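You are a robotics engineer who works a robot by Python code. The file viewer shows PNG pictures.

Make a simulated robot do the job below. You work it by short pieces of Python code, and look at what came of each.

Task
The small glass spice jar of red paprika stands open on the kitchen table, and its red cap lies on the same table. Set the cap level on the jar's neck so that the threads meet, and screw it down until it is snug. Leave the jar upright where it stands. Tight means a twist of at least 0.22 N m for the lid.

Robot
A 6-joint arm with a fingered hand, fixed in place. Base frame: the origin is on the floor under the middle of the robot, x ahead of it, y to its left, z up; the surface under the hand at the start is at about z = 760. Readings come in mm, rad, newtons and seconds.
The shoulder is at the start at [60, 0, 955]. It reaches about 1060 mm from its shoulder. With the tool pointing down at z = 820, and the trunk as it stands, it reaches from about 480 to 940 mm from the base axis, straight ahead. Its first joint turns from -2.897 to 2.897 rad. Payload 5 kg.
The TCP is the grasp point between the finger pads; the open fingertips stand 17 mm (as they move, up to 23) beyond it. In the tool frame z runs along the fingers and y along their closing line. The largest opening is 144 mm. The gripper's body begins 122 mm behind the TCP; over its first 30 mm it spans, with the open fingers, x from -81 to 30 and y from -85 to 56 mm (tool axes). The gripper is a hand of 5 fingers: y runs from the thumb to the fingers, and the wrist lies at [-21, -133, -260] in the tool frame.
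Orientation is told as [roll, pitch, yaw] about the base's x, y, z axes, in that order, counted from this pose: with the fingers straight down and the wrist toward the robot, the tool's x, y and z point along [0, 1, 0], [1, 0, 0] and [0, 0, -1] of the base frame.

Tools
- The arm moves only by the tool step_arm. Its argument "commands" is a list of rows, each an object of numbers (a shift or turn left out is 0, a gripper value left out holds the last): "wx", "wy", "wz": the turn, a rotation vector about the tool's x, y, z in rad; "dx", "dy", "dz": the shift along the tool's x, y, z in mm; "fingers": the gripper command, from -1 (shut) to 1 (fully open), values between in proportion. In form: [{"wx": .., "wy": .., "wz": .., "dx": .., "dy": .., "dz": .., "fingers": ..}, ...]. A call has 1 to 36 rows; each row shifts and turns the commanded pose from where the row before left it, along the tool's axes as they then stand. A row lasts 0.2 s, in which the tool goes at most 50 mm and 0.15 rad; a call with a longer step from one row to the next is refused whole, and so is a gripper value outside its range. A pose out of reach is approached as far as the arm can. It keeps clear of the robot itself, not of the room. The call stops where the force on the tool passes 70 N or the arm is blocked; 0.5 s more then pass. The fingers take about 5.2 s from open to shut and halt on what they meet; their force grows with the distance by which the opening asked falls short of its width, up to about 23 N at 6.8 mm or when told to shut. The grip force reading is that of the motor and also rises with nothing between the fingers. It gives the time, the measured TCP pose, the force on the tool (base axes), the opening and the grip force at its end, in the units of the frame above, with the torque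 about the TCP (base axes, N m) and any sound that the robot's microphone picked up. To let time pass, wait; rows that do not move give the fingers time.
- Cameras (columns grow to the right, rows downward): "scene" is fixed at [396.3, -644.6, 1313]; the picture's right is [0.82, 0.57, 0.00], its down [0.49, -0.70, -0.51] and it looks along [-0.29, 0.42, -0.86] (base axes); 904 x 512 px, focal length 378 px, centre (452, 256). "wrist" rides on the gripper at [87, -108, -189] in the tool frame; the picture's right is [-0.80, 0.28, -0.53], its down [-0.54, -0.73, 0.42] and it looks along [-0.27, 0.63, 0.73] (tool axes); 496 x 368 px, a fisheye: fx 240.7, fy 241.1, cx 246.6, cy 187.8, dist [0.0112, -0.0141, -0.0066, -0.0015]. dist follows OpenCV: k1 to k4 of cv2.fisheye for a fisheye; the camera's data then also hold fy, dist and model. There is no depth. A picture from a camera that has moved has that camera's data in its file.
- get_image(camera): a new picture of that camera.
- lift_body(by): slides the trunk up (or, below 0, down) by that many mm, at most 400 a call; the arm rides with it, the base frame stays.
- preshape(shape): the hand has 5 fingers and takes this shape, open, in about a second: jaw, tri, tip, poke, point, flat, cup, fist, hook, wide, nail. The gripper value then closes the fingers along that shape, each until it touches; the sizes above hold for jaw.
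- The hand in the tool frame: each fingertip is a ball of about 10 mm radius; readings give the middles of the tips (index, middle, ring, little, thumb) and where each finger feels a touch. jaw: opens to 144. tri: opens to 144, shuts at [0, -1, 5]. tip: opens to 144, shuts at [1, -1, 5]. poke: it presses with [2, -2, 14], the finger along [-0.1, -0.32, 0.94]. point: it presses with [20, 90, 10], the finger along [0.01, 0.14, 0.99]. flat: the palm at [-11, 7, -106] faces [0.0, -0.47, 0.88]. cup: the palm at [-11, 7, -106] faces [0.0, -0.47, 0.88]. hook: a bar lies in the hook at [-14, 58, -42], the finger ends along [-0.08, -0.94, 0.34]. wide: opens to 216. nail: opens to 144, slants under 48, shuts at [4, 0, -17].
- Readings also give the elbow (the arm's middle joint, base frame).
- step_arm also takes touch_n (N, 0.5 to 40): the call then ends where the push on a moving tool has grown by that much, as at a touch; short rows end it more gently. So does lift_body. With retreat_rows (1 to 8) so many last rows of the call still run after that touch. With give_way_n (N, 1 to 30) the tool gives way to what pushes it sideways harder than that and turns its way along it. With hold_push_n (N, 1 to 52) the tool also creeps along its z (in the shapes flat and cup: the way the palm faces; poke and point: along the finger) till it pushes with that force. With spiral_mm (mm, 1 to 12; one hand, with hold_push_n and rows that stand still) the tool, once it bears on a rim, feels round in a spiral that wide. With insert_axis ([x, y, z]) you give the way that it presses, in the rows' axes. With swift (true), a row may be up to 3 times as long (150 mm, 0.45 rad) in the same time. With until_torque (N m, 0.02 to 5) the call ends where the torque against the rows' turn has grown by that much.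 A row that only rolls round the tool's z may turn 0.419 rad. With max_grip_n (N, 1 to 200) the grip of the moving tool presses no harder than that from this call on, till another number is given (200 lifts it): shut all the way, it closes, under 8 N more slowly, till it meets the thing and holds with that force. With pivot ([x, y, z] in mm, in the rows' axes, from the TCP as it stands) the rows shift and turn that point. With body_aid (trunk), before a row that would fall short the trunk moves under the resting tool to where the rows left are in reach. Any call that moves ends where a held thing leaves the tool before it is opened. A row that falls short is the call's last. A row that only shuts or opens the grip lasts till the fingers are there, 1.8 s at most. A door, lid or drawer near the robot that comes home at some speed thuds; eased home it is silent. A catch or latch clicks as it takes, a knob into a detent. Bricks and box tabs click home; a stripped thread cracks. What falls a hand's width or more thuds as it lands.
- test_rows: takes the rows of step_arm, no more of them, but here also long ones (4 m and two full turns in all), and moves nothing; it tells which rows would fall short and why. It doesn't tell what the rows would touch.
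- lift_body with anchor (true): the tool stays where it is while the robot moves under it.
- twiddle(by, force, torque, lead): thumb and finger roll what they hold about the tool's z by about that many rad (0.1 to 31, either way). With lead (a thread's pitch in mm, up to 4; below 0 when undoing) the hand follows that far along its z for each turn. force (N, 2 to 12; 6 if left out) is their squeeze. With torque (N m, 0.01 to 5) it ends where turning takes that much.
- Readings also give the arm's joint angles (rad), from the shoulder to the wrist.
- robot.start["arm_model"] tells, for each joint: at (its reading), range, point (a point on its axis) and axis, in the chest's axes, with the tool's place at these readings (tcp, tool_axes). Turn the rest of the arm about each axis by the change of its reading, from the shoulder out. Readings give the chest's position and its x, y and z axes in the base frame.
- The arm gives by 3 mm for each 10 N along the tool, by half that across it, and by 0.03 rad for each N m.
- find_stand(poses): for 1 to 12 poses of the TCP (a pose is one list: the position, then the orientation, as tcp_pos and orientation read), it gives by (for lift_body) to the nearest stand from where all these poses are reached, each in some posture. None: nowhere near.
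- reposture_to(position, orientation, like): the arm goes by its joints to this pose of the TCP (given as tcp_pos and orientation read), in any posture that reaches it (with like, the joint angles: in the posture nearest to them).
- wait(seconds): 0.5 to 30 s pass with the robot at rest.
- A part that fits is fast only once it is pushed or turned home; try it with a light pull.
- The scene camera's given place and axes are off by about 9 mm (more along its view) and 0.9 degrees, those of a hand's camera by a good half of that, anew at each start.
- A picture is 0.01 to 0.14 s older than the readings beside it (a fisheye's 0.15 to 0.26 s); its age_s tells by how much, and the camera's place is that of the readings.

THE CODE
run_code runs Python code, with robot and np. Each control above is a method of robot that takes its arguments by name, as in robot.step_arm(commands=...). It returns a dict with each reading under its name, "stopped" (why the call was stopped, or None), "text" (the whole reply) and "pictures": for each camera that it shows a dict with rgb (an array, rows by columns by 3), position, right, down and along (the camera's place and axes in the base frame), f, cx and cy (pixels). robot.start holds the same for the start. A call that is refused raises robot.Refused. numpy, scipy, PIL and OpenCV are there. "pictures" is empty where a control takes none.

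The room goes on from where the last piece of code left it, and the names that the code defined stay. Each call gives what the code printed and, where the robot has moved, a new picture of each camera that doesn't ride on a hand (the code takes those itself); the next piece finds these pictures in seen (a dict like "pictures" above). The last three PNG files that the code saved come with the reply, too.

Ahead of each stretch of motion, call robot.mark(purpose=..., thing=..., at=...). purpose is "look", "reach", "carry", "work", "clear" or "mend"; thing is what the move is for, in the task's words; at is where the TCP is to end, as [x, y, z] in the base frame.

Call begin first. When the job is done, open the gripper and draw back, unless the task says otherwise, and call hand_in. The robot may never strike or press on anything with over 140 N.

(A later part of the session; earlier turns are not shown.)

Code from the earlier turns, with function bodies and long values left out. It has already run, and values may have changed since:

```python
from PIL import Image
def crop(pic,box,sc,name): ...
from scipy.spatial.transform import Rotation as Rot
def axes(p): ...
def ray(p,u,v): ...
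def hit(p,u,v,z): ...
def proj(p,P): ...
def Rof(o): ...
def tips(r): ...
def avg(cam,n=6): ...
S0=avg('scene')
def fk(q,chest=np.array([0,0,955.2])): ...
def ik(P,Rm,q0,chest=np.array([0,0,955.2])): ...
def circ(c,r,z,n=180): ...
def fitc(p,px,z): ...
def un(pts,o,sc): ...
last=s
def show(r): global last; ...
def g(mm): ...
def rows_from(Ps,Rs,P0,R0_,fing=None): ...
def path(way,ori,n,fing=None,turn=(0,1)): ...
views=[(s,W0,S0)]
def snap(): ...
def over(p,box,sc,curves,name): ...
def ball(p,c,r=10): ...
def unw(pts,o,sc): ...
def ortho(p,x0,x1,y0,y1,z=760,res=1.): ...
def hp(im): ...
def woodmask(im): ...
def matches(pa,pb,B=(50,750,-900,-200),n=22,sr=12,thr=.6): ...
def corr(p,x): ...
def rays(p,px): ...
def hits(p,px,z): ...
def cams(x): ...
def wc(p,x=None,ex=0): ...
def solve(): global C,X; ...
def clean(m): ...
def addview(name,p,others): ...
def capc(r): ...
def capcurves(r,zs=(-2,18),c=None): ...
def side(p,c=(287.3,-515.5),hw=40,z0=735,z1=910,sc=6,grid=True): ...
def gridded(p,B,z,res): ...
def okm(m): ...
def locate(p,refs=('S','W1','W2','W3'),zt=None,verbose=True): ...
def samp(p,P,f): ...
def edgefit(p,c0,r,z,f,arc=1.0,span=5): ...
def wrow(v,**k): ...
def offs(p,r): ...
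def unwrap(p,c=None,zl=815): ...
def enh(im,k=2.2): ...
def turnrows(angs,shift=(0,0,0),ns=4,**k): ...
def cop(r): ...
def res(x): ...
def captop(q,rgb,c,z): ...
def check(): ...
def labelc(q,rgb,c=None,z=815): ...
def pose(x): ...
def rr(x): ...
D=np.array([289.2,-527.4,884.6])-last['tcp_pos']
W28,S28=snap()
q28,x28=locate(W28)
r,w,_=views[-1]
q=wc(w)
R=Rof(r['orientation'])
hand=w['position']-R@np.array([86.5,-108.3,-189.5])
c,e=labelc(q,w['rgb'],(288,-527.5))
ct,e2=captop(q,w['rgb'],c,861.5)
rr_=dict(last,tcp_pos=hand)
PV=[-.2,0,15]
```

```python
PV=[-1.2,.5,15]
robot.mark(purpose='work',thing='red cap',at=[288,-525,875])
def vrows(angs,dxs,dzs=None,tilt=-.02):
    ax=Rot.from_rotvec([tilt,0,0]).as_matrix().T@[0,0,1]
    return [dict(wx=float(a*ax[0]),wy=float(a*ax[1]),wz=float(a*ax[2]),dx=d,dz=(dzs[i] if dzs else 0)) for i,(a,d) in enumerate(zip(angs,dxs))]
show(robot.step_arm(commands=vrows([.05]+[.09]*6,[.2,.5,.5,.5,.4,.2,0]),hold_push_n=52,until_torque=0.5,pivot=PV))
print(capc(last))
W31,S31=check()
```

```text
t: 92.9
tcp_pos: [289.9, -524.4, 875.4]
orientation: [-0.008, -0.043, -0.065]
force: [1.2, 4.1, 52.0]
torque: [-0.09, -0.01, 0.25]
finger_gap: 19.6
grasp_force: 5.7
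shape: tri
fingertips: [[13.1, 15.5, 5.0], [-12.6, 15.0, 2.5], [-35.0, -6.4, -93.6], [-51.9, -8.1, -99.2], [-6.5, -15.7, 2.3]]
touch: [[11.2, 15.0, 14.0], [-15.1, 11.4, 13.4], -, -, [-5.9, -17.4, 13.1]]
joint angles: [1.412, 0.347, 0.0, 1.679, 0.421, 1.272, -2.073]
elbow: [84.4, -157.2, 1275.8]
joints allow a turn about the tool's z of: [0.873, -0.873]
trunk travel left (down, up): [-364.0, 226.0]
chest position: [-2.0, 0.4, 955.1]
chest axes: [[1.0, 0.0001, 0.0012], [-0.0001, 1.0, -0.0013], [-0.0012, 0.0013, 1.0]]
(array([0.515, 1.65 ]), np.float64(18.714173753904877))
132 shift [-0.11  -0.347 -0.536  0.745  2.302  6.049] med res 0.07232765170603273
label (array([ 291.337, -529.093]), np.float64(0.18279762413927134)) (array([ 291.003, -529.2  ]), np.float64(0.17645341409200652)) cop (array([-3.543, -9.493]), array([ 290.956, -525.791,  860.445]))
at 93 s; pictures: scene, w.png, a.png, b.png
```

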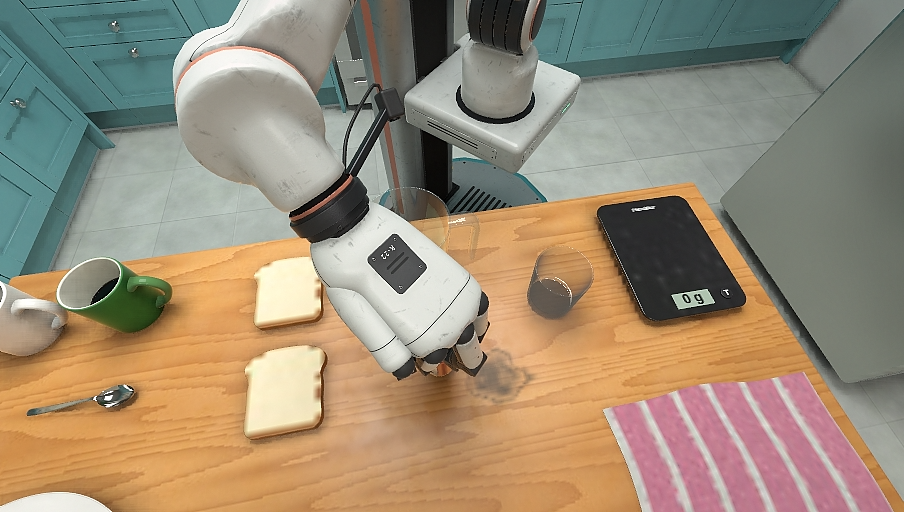

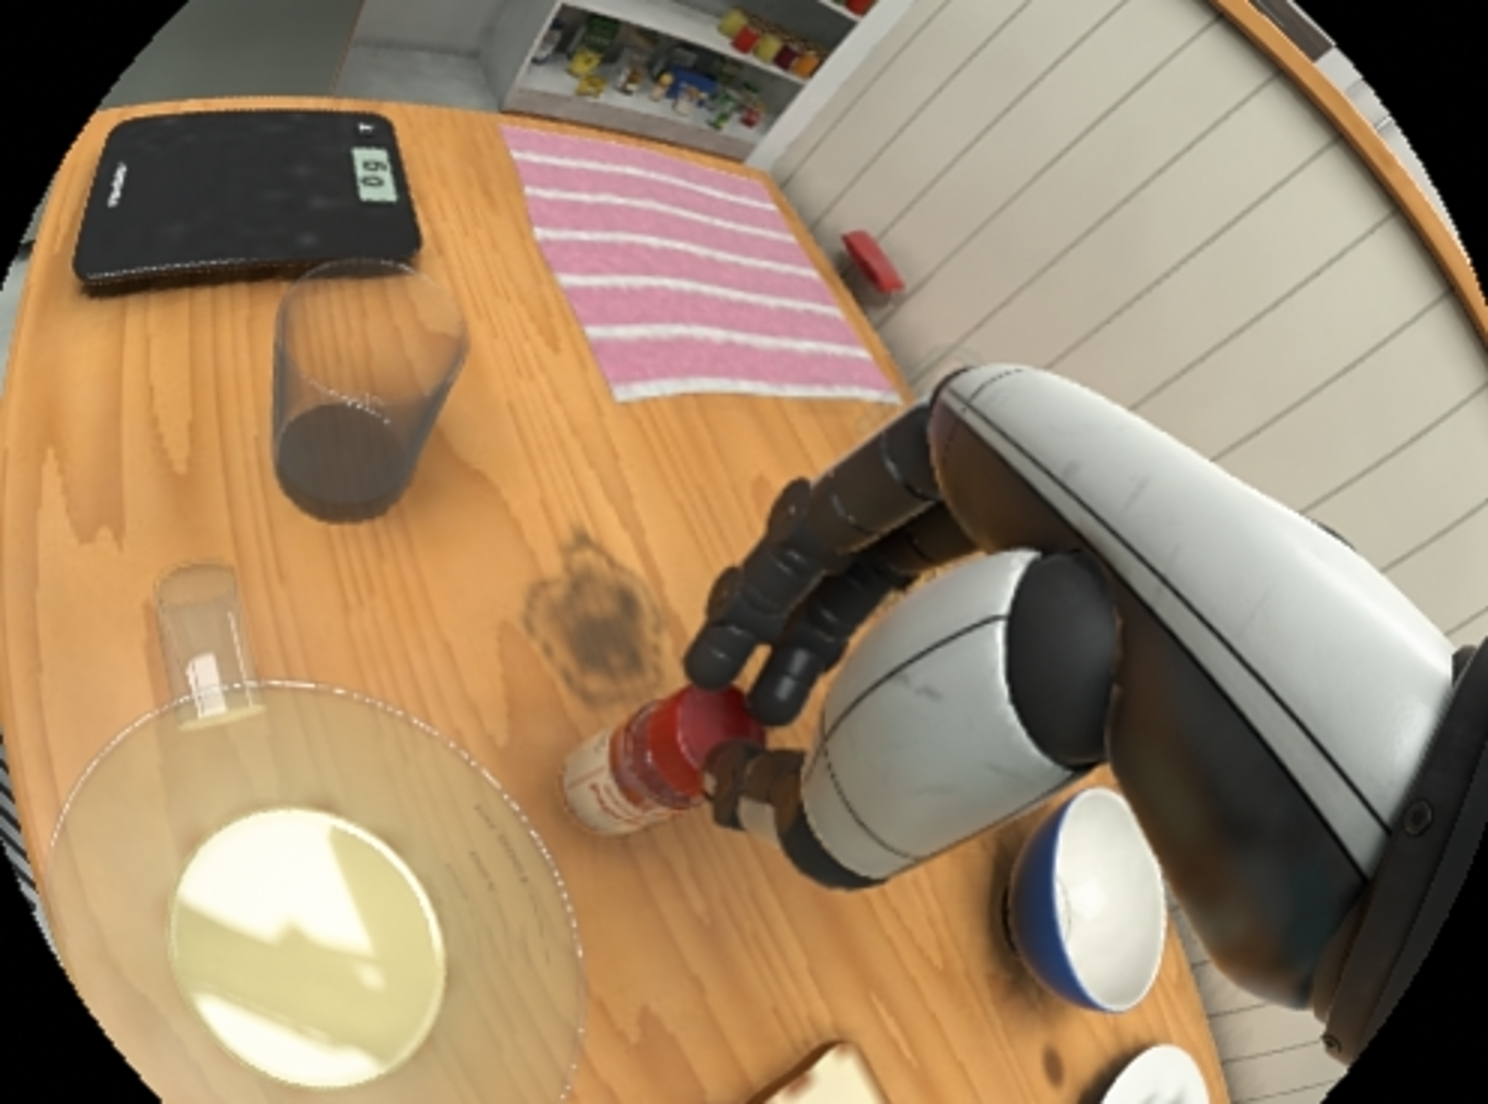

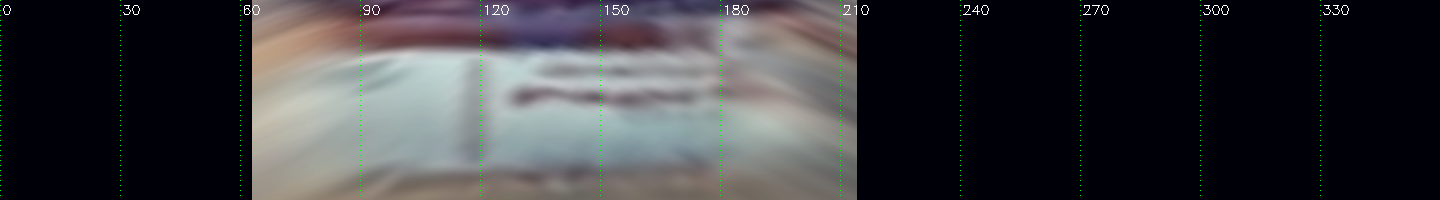

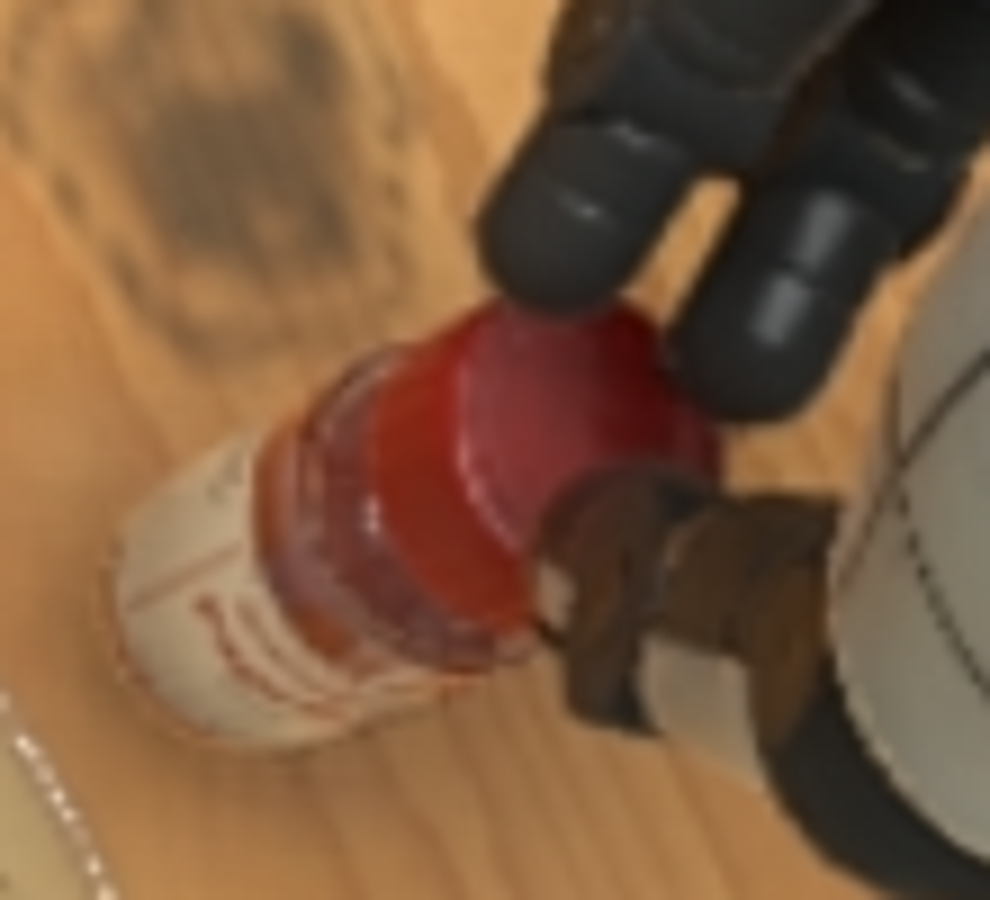

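```python
PV=[-3,.5,15]
show(robot.step_arm(commands=vrows([.12,.13,.12],[.5,.4,.2]),hold_push_n=52,until_torque=0.11,pivot=PV))
print(capc(last))
W32,S32=check()
```

```text
t: 94.0
tcp_pos: [290.2, -526.9, 877.0]
orientation: [-0.007, -0.039, -0.435]
force: [3.0, 0.9, 48.5]
torque: [-0.24, -0.08, 0.33]
finger_gap: 20.6
grasp_force: 7.3
shape: tri
fingertips: [[12.8, 15.5, 4.2], [-12.6, 15.4, 2.3], [-36.4, -5.9, -92.4], [-52.7, -7.8, -100.0], [-6.3, -16.2, 1.8]]
touch: [[10.0, 15.5, 14.4], [-16.3, 11.4, 12.4], -, -, [-5.8, -17.0, 13.2]]
joint angles: [1.381, 0.216, 0.0, 1.855, 0.553, 0.925, -1.689]
elbow: [84.1, -113.3, 1292.6]
joints allow a turn about the tool's z of: [0.524, -1.222]
trunk travel left (down, up): [-364.0, 226.0]
chest position: [-1.8, 0.1, 955.0]
chest axes: [[1.0, 0.0, 0.001], [0.0, 1.0, -0.0011], [-0.001, 0.0011, 1.0]]
(array([0.155, 1.515]), np.float64(18.85424894113795))
175 shift [-0.051  0.225 -0.302 -2.17  -0.315 19.457] med res 0.07615059231775234
label (array([ 291.479, -531.893]), np.float64(0.20153987309290047)) (array([ 291.653, -531.559]), np.float64(0.23525392907125103)) cop (array([-5.305, -3.86 ]), array([ 289.874, -530.172,  862.052]))
at 94 s; pictures: scene, w.png, a.png, b.png
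```

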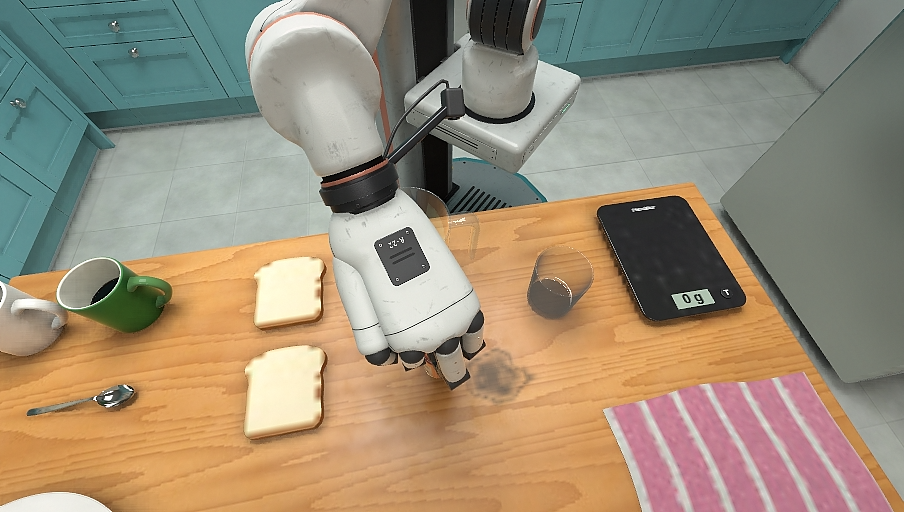

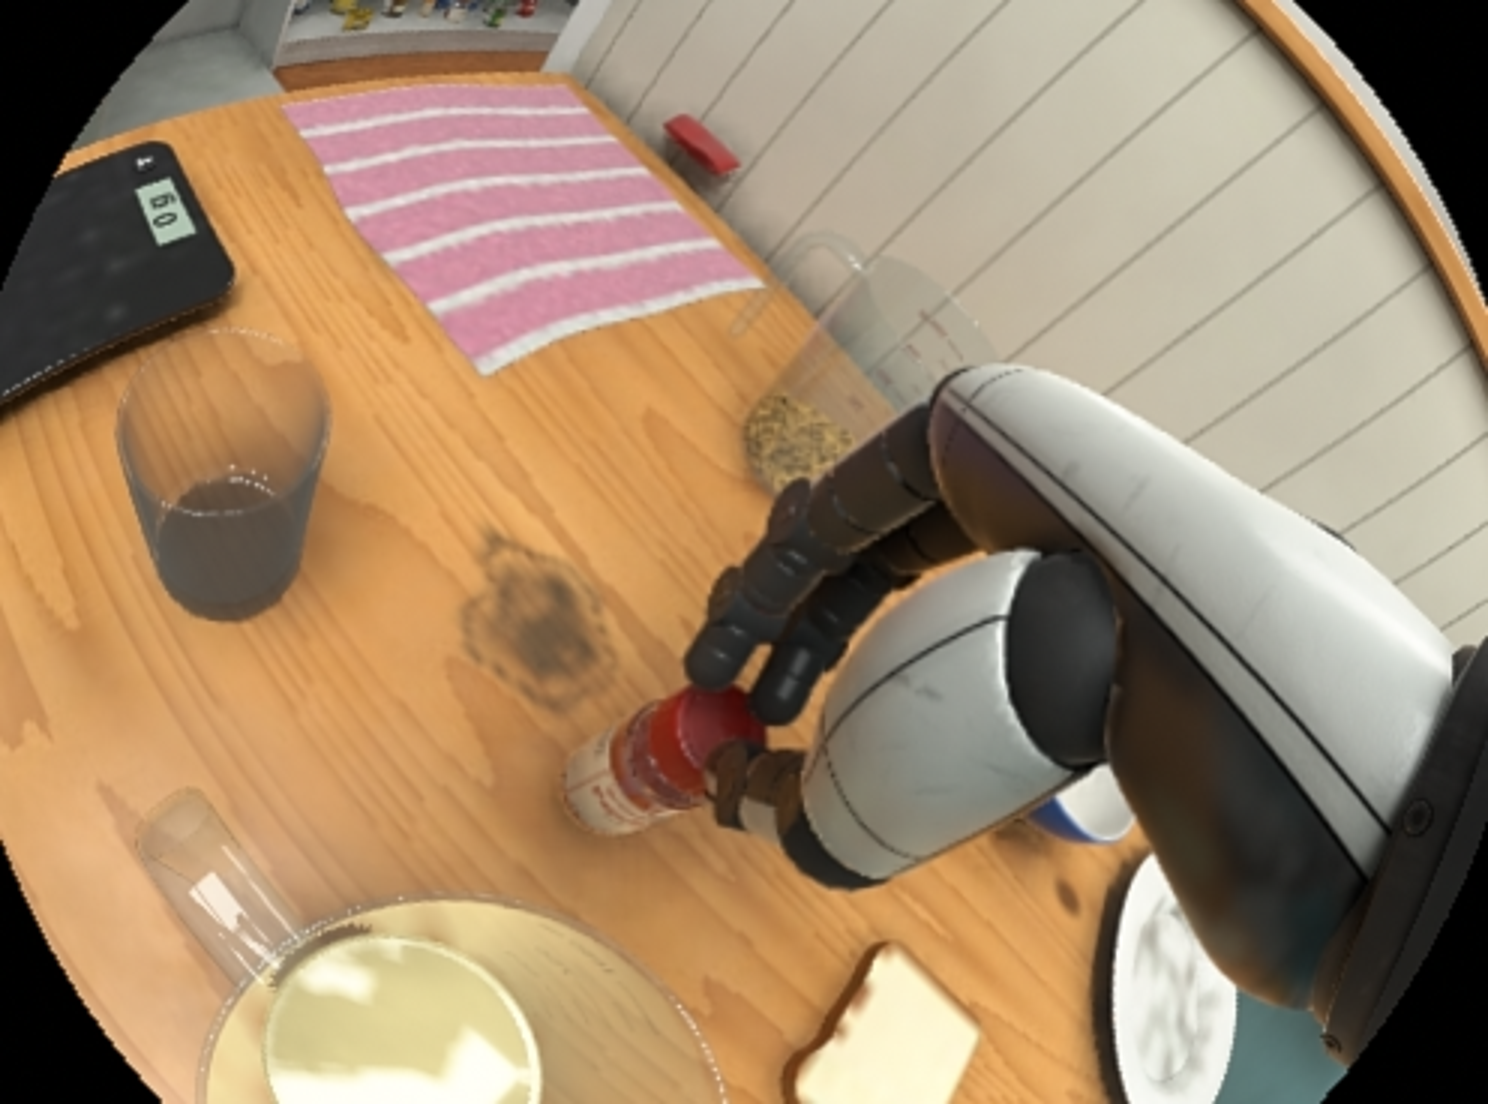

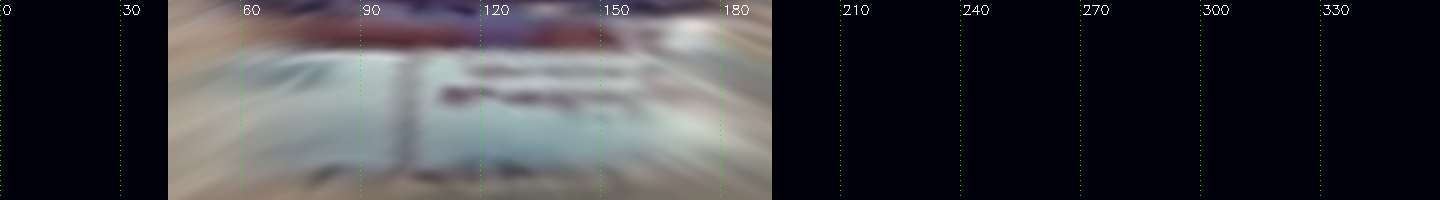

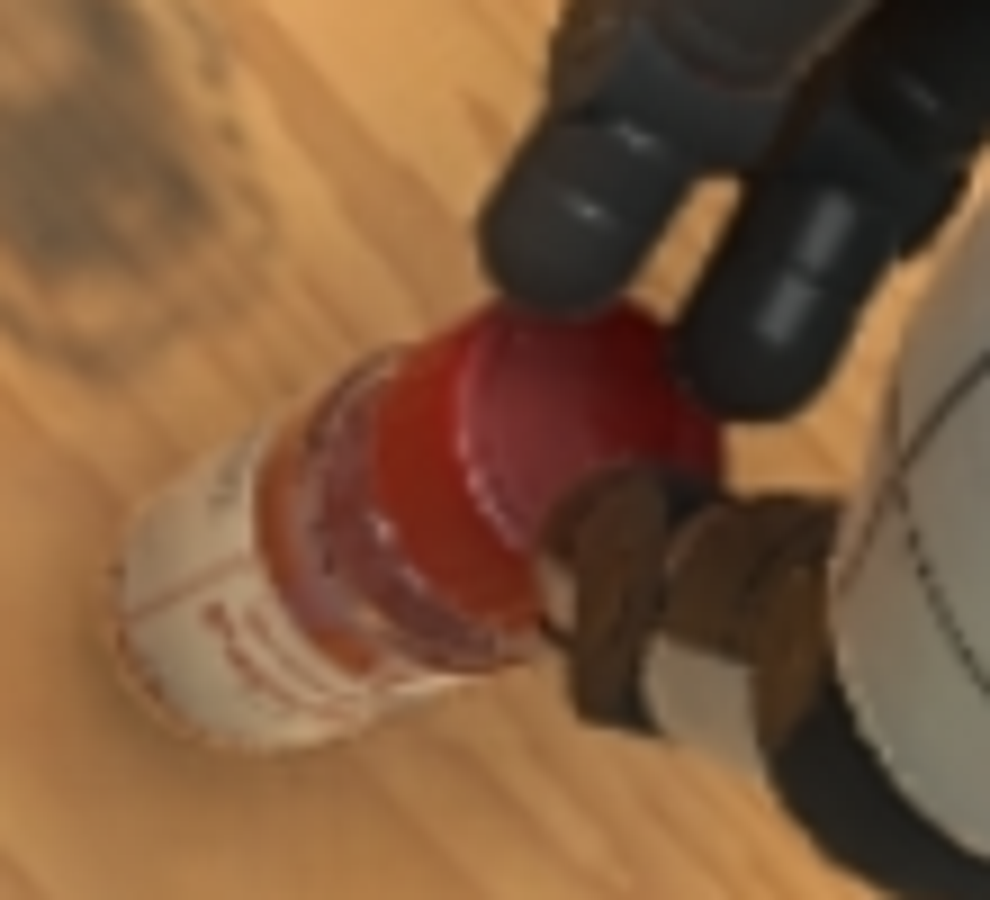

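```python
PV=[-2,.5,15]
robot.mark(purpose='clear',thing='red cap',at=[290,-530,879])
rows=vrows([-.04,-.06,-.06,-.05,-.03,0,0],[0]*7,[-3,-4,-4,-3,0,0,0])
d=Rof([0,0,-.33]).T@np.array([2.3,-3.3,0])/4
for r_ in rows[:4]: r_['dx']=float(d[0]);r_['dy']=float(d[1])
show(robot.step_arm(commands=rows,hold_push_n=6,pivot=PV))
W33,S33=check()
Image.fromarray(np.hstack([side(p,c=labelc(wc(p),p['rgb'])[0],z0=660,z1=915,sc=5) for p in (W28,W33)])).save('b.png')
```

```text
t: 95.9
tcp_pos: [289.3, -527.3, 878.1]
orientation: [0.0, -0.022, -0.198]
force: [0.3, 0.0, 7.0]
mean force: [0.16, 0.29, 5.51]
torque: [-0.05, -0.02, 0.01]
finger_gap: 16.6
grasp_force: 1.5
shape: tri
fingertips: [[12.4, 17.1, 6.2], [-12.9, 17.5, 3.8], [-34.7, -8.7, -84.4], [-52.5, -9.9, -93.0], [0.6, -16.4, 4.7]]
touch: [-, [-16.4, 13.3, 14.7], -, -, [1.7, -16.6, 14.7]]
joint angles: [1.4, 0.298, 0.0, 1.728, 0.445, 1.164, -1.915]
elbow: [83.0, -139.6, 1281.1]
joints allow a turn about the tool's z of: [0.698, -1.047]
trunk travel left (down, up): [-364.0, 226.0]
chest position: [-0.2, -0.2, 955.5]
chest axes: [[1.0, 0.0, 0.0001], [0.0, 1.0, 0.0008], [-0.0001, -0.0008, 1.0]]
157 shift [-0.369 -0.103 -1.148 -0.21  -0.541  0.486] med res 0.057418060957800776
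label (array([ 292.548, -531.036]), np.float64(0.16396902319449716)) (array([ 291.844, -530.737]), np.float64(0.16946206157019184)) cop (array([ -0.24 , -13.203]), array([ 289.72 , -529.424,  863.115]))
at 96 s; pictures: scene, w.png, a.png, b.png
```

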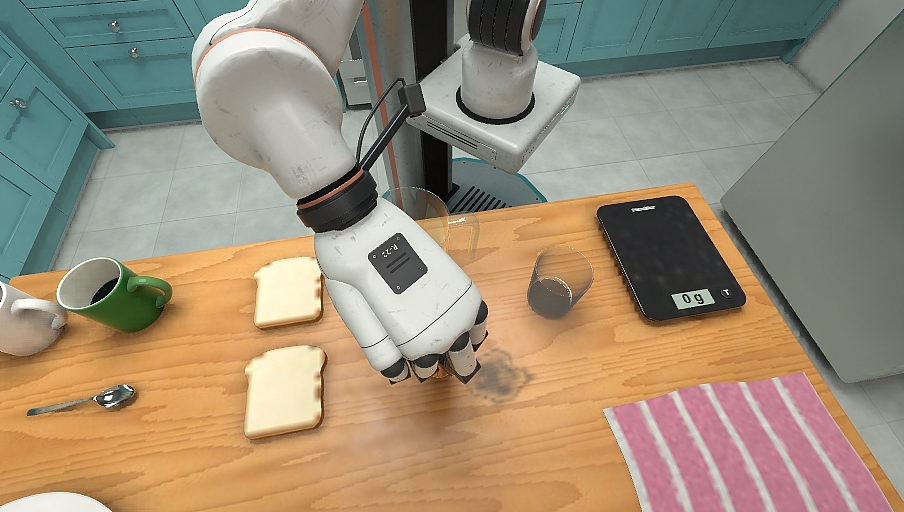

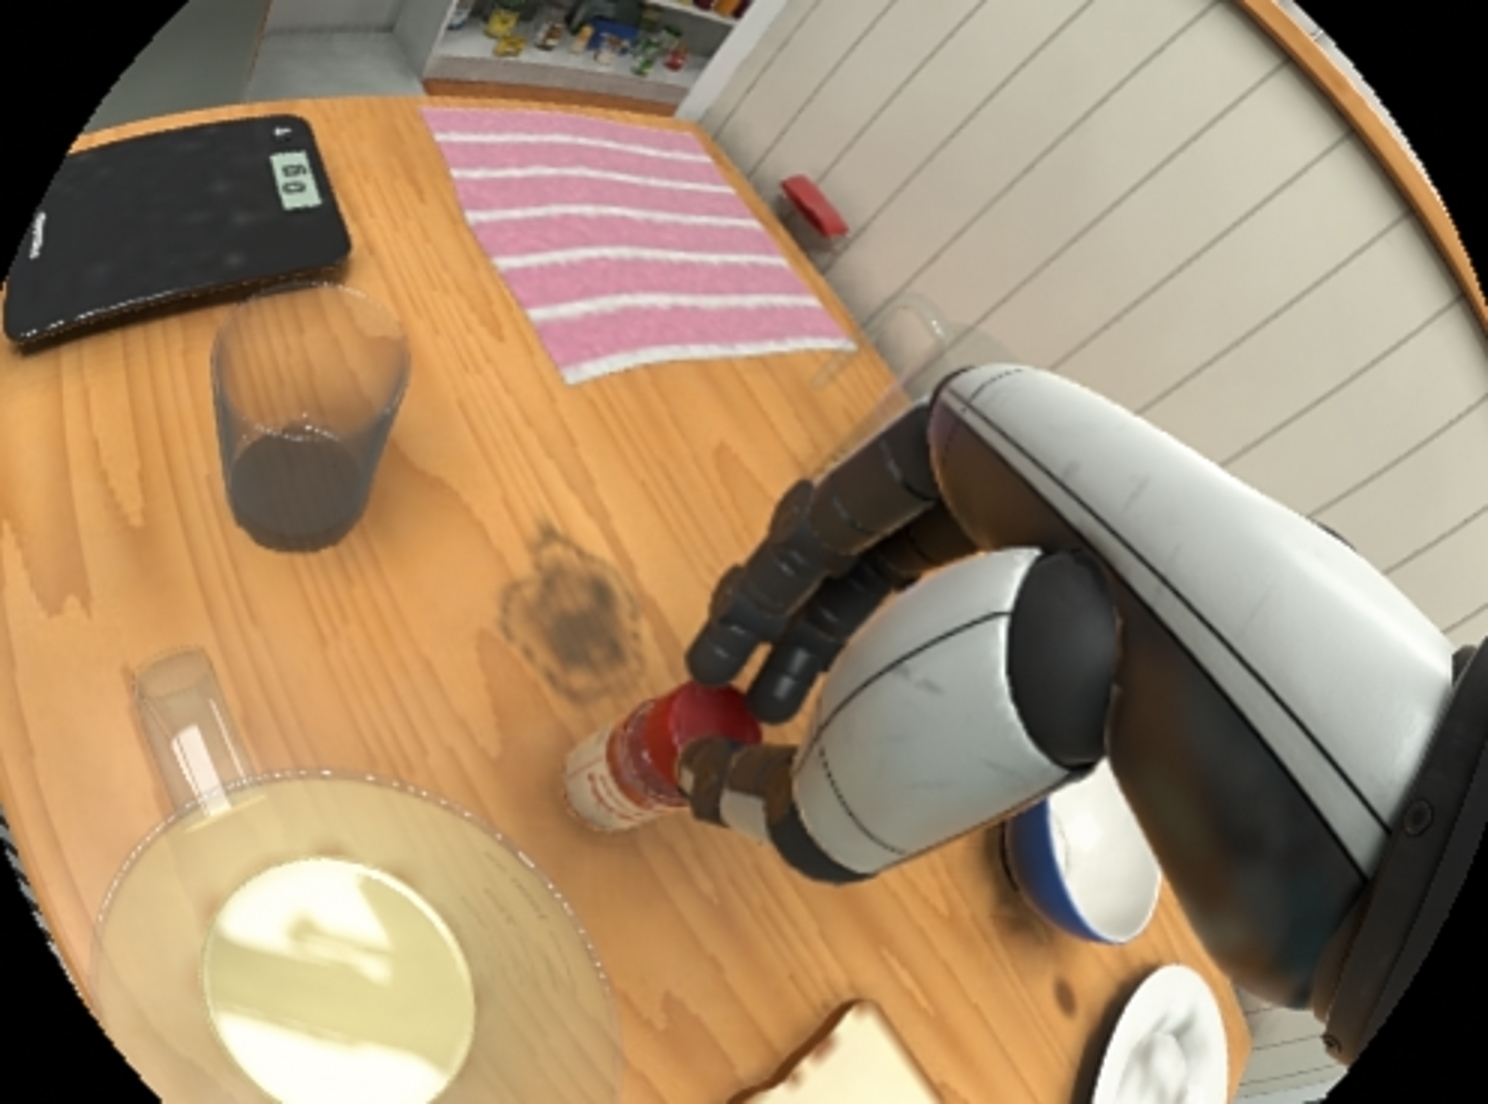

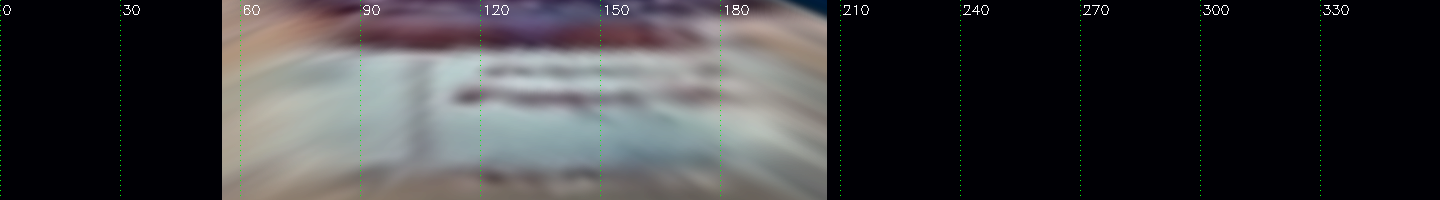

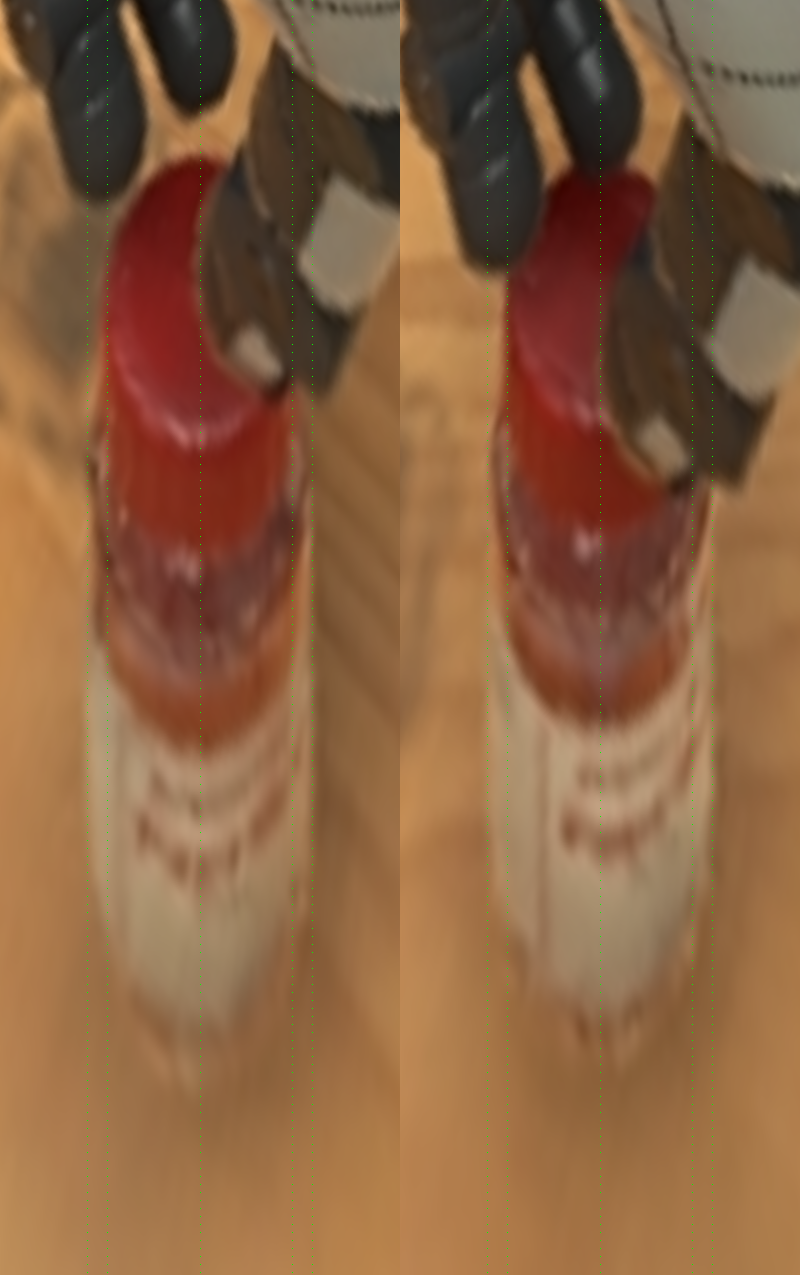

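```python
robot.mark(purpose='clear',thing='red cap',at=[430,-430,990])
rows=[dict(dz=-d) for d in (2,3,5,9,14)]
sv=last;last=dict(sv,tcp_pos=list(np.array(sv['tcp_pos'])+[0,0,29]))
rows+=path([[305,-517,950],[430,-430,990]],[0,0,-.2],11,1.0);last=sv
rows+=[dict(fingers=1.0),dict()]
t_=robot.test_rows(commands=rows)['text'];print(t_)
if t_.startswith('every'): show(robot.step_arm(commands=rows))
W34,S34=snap()
Image.fromarray(np.hstack([np.array(Image.fromarray(p['rgb']).crop((410,310,470,390)).resize((780,1040),Image.LANCZOS)) for p in (S0,S34)])).save('a.png')
Image.fromarray(np.vstack([S0['rgb'],S34['rgb']])).save('b.png')
```

```text
every row is in reach
fingertips at the last pose, as now bent (base frame): [[449.0, -422.0, 984.0], [444.0, -446.0, 986.0], [414.0, -462.0, 1075.0], [409.0, -479.0, 1083.0], [413.0, -425.0, 986.0]]
t: 96.6
tcp_pos: [289.8, -526.2, 879.7]
orientation: [0.0, -0.022, -0.198]
force: [0.5, -0.3, 0.2]
torque: [-0.04, 0.05, 0.02]
finger_gap: 17.4
grasp_force: 0.0
shape: tri
fingertips: [[12.2, 18.5, 5.7], [-12.0, 19.4, 6.1], [-34.3, -9.2, -79.6], [-51.4, -11.3, -87.6], [0.8, -21.3, 5.3]]
joint angles: [1.401, 0.293, 0.0, 1.728, 0.442, 1.169, -1.913]
elbow: [84.2, -139.2, 1282.1]
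joints allow a turn about the tool's z of: [0.698, -1.047]
trunk travel left (down, up): [-364.0, 226.0]
chest position: [-0.1, -0.4, 955.4]
chest axes: [[1.0, 0.0, 0.0], [0.0, 1.0, 0.001], [0.0, -0.001, 1.0]]
stopped in row 3: the held thing left the tool; the commanded pose is now the measured one
at 97 s; pictures: scene, w.png, a.png, b.png
```

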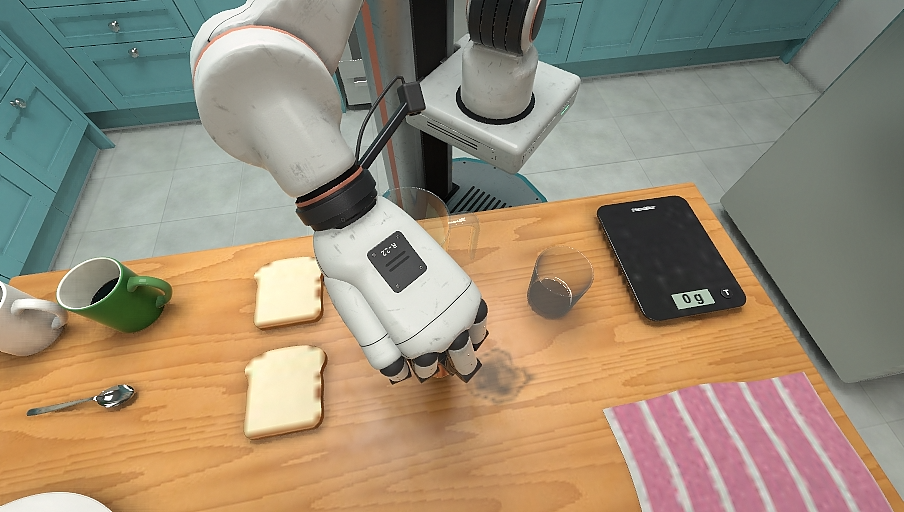

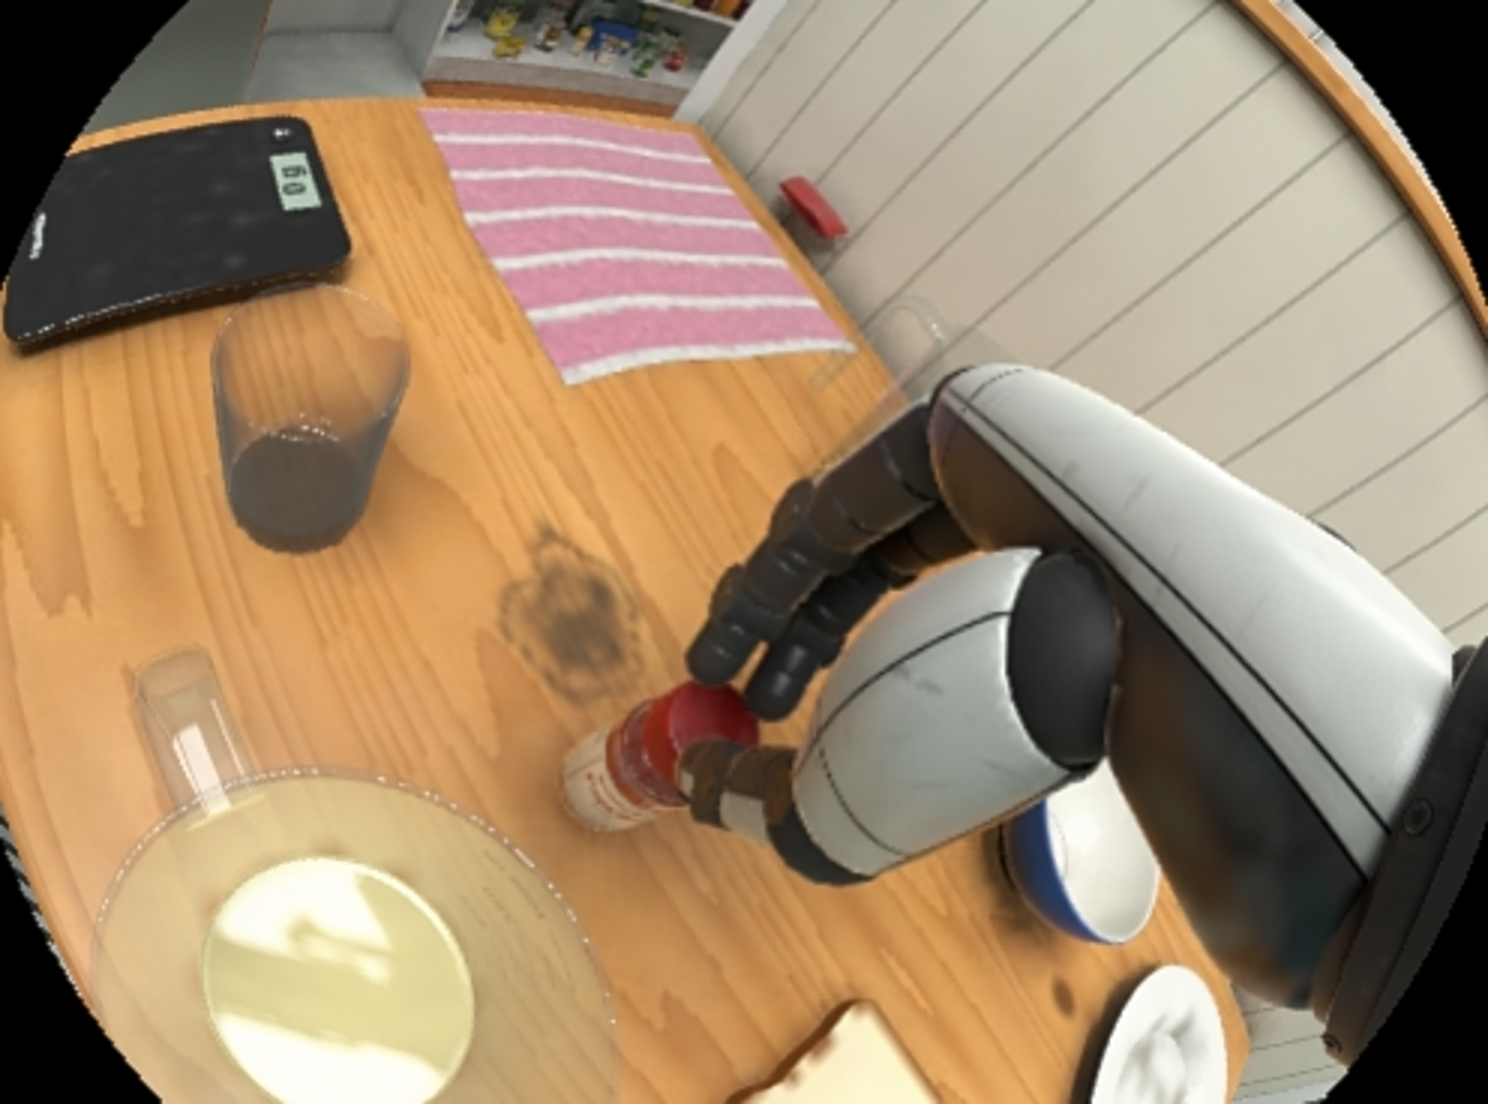

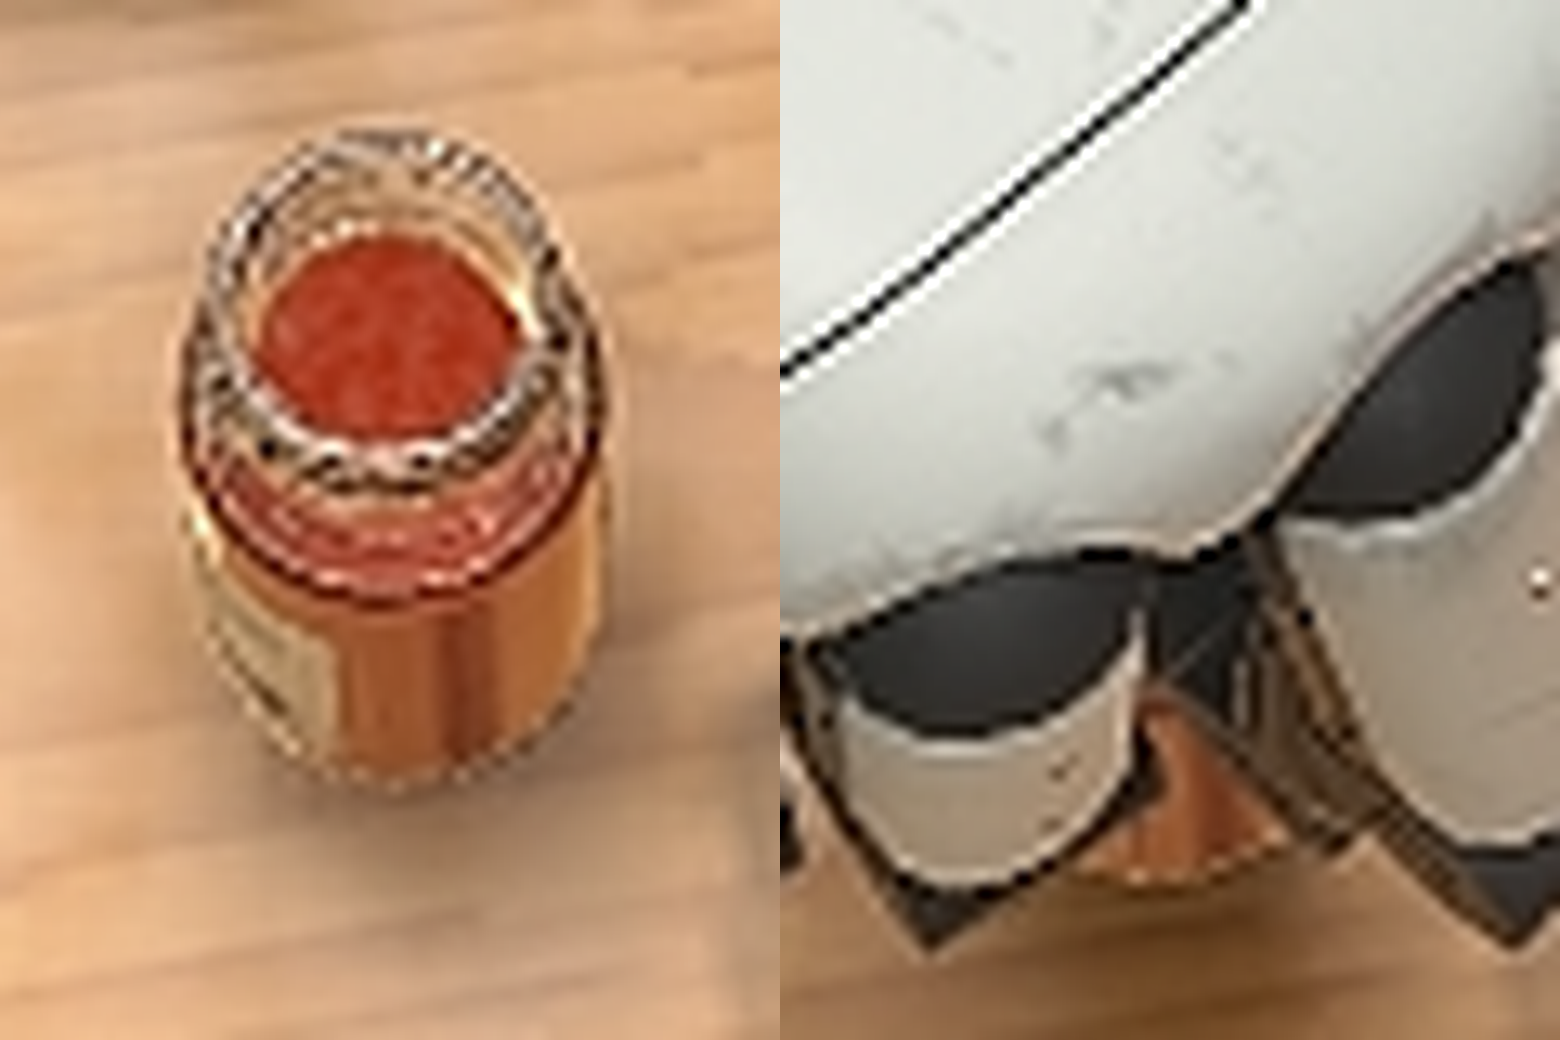

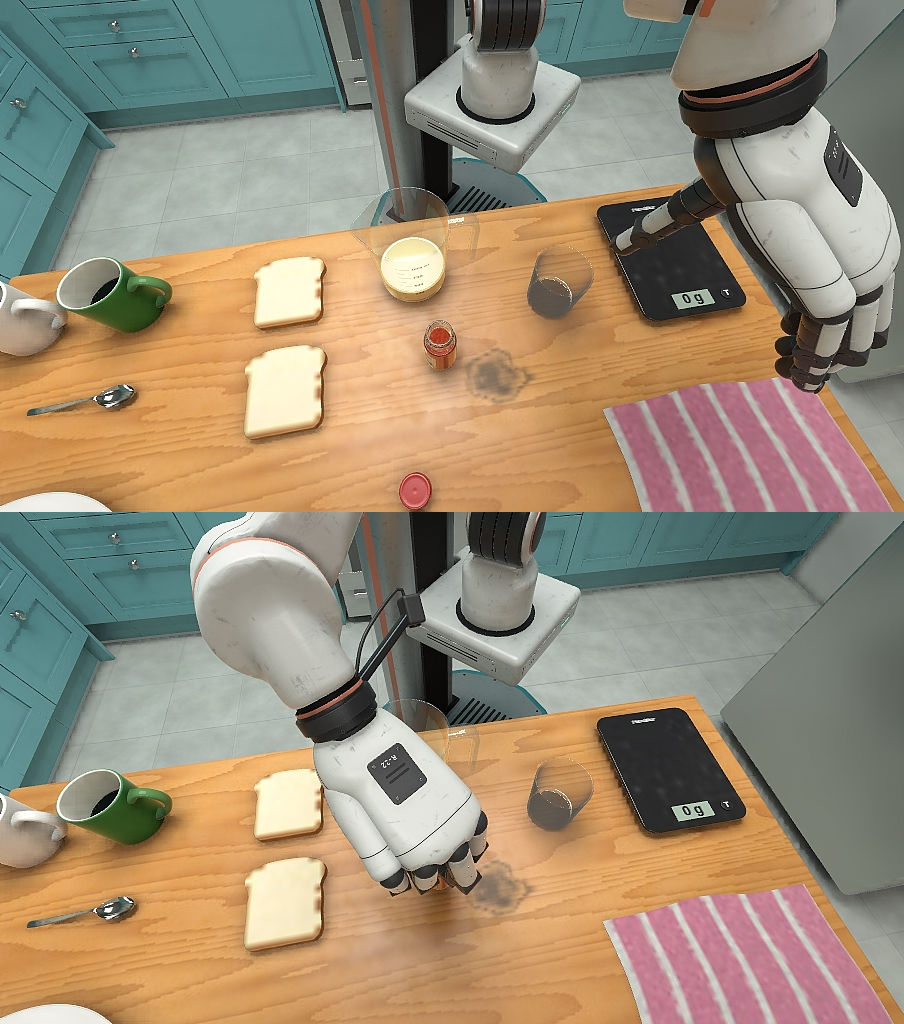

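```python
robot.mark(purpose='clear',thing='red cap',at=[430,-430,990])
rows=[dict(dz=-d) for d in (4,8,12,14)]
sv=last;last=dict(sv,tcp_pos=list(np.array(sv['tcp_pos'])+[0,0,38]))
rows+=path([[305,-517,952],[430,-430,990]],[0,0,-.2],11,1.0);last=sv
rows+=[dict(fingers=1.0),dict()]
show(robot.step_arm(commands=rows))
W35,S35=snap()
Image.fromarray(np.hstack([np.array(Image.fromarray(p['rgb']).crop((410,310,470,390)).resize((780,1040),Image.LANCZOS)) for p in (S0,S35)])).save('a.png')
```

```text
t: 100.1
tcp_pos: [428.5, -431.6, 991.1]
orientation: [-0.002, -0.004, -0.199]
force: [-0.3, 1.1, -0.6]
mean force: [0.34, -0.02, -0.12]
torque: [0.01, -0.01, 0.01]
finger_gap: 136.5
grasp_force: 0.1
shape: tri
fingertips: [[12.5, 81.7, 5.6], [-12.0, 82.0, 5.3], [-34.7, -10.3, -79.3], [-50.8, -11.0, -87.4], [0.5, -82.9, 3.0]]
joint angles: [1.068, 0.101, 0.0, 1.688, 0.272, 1.152, -1.424]
elbow: [98.2, -69.1, 1303.2]
joints allow a turn about the tool's z of: [2.967, -1.222]
trunk travel left (down, up): [-364.0, 226.0]
chest position: [0.2, -0.1, 955.5]
chest axes: [[1.0, 0.0, -0.0003], [0.0, 1.0, 0.0007], [0.0003, -0.0007, 1.0]]
at 101 s; pictures: scene, w.png, a.png
```

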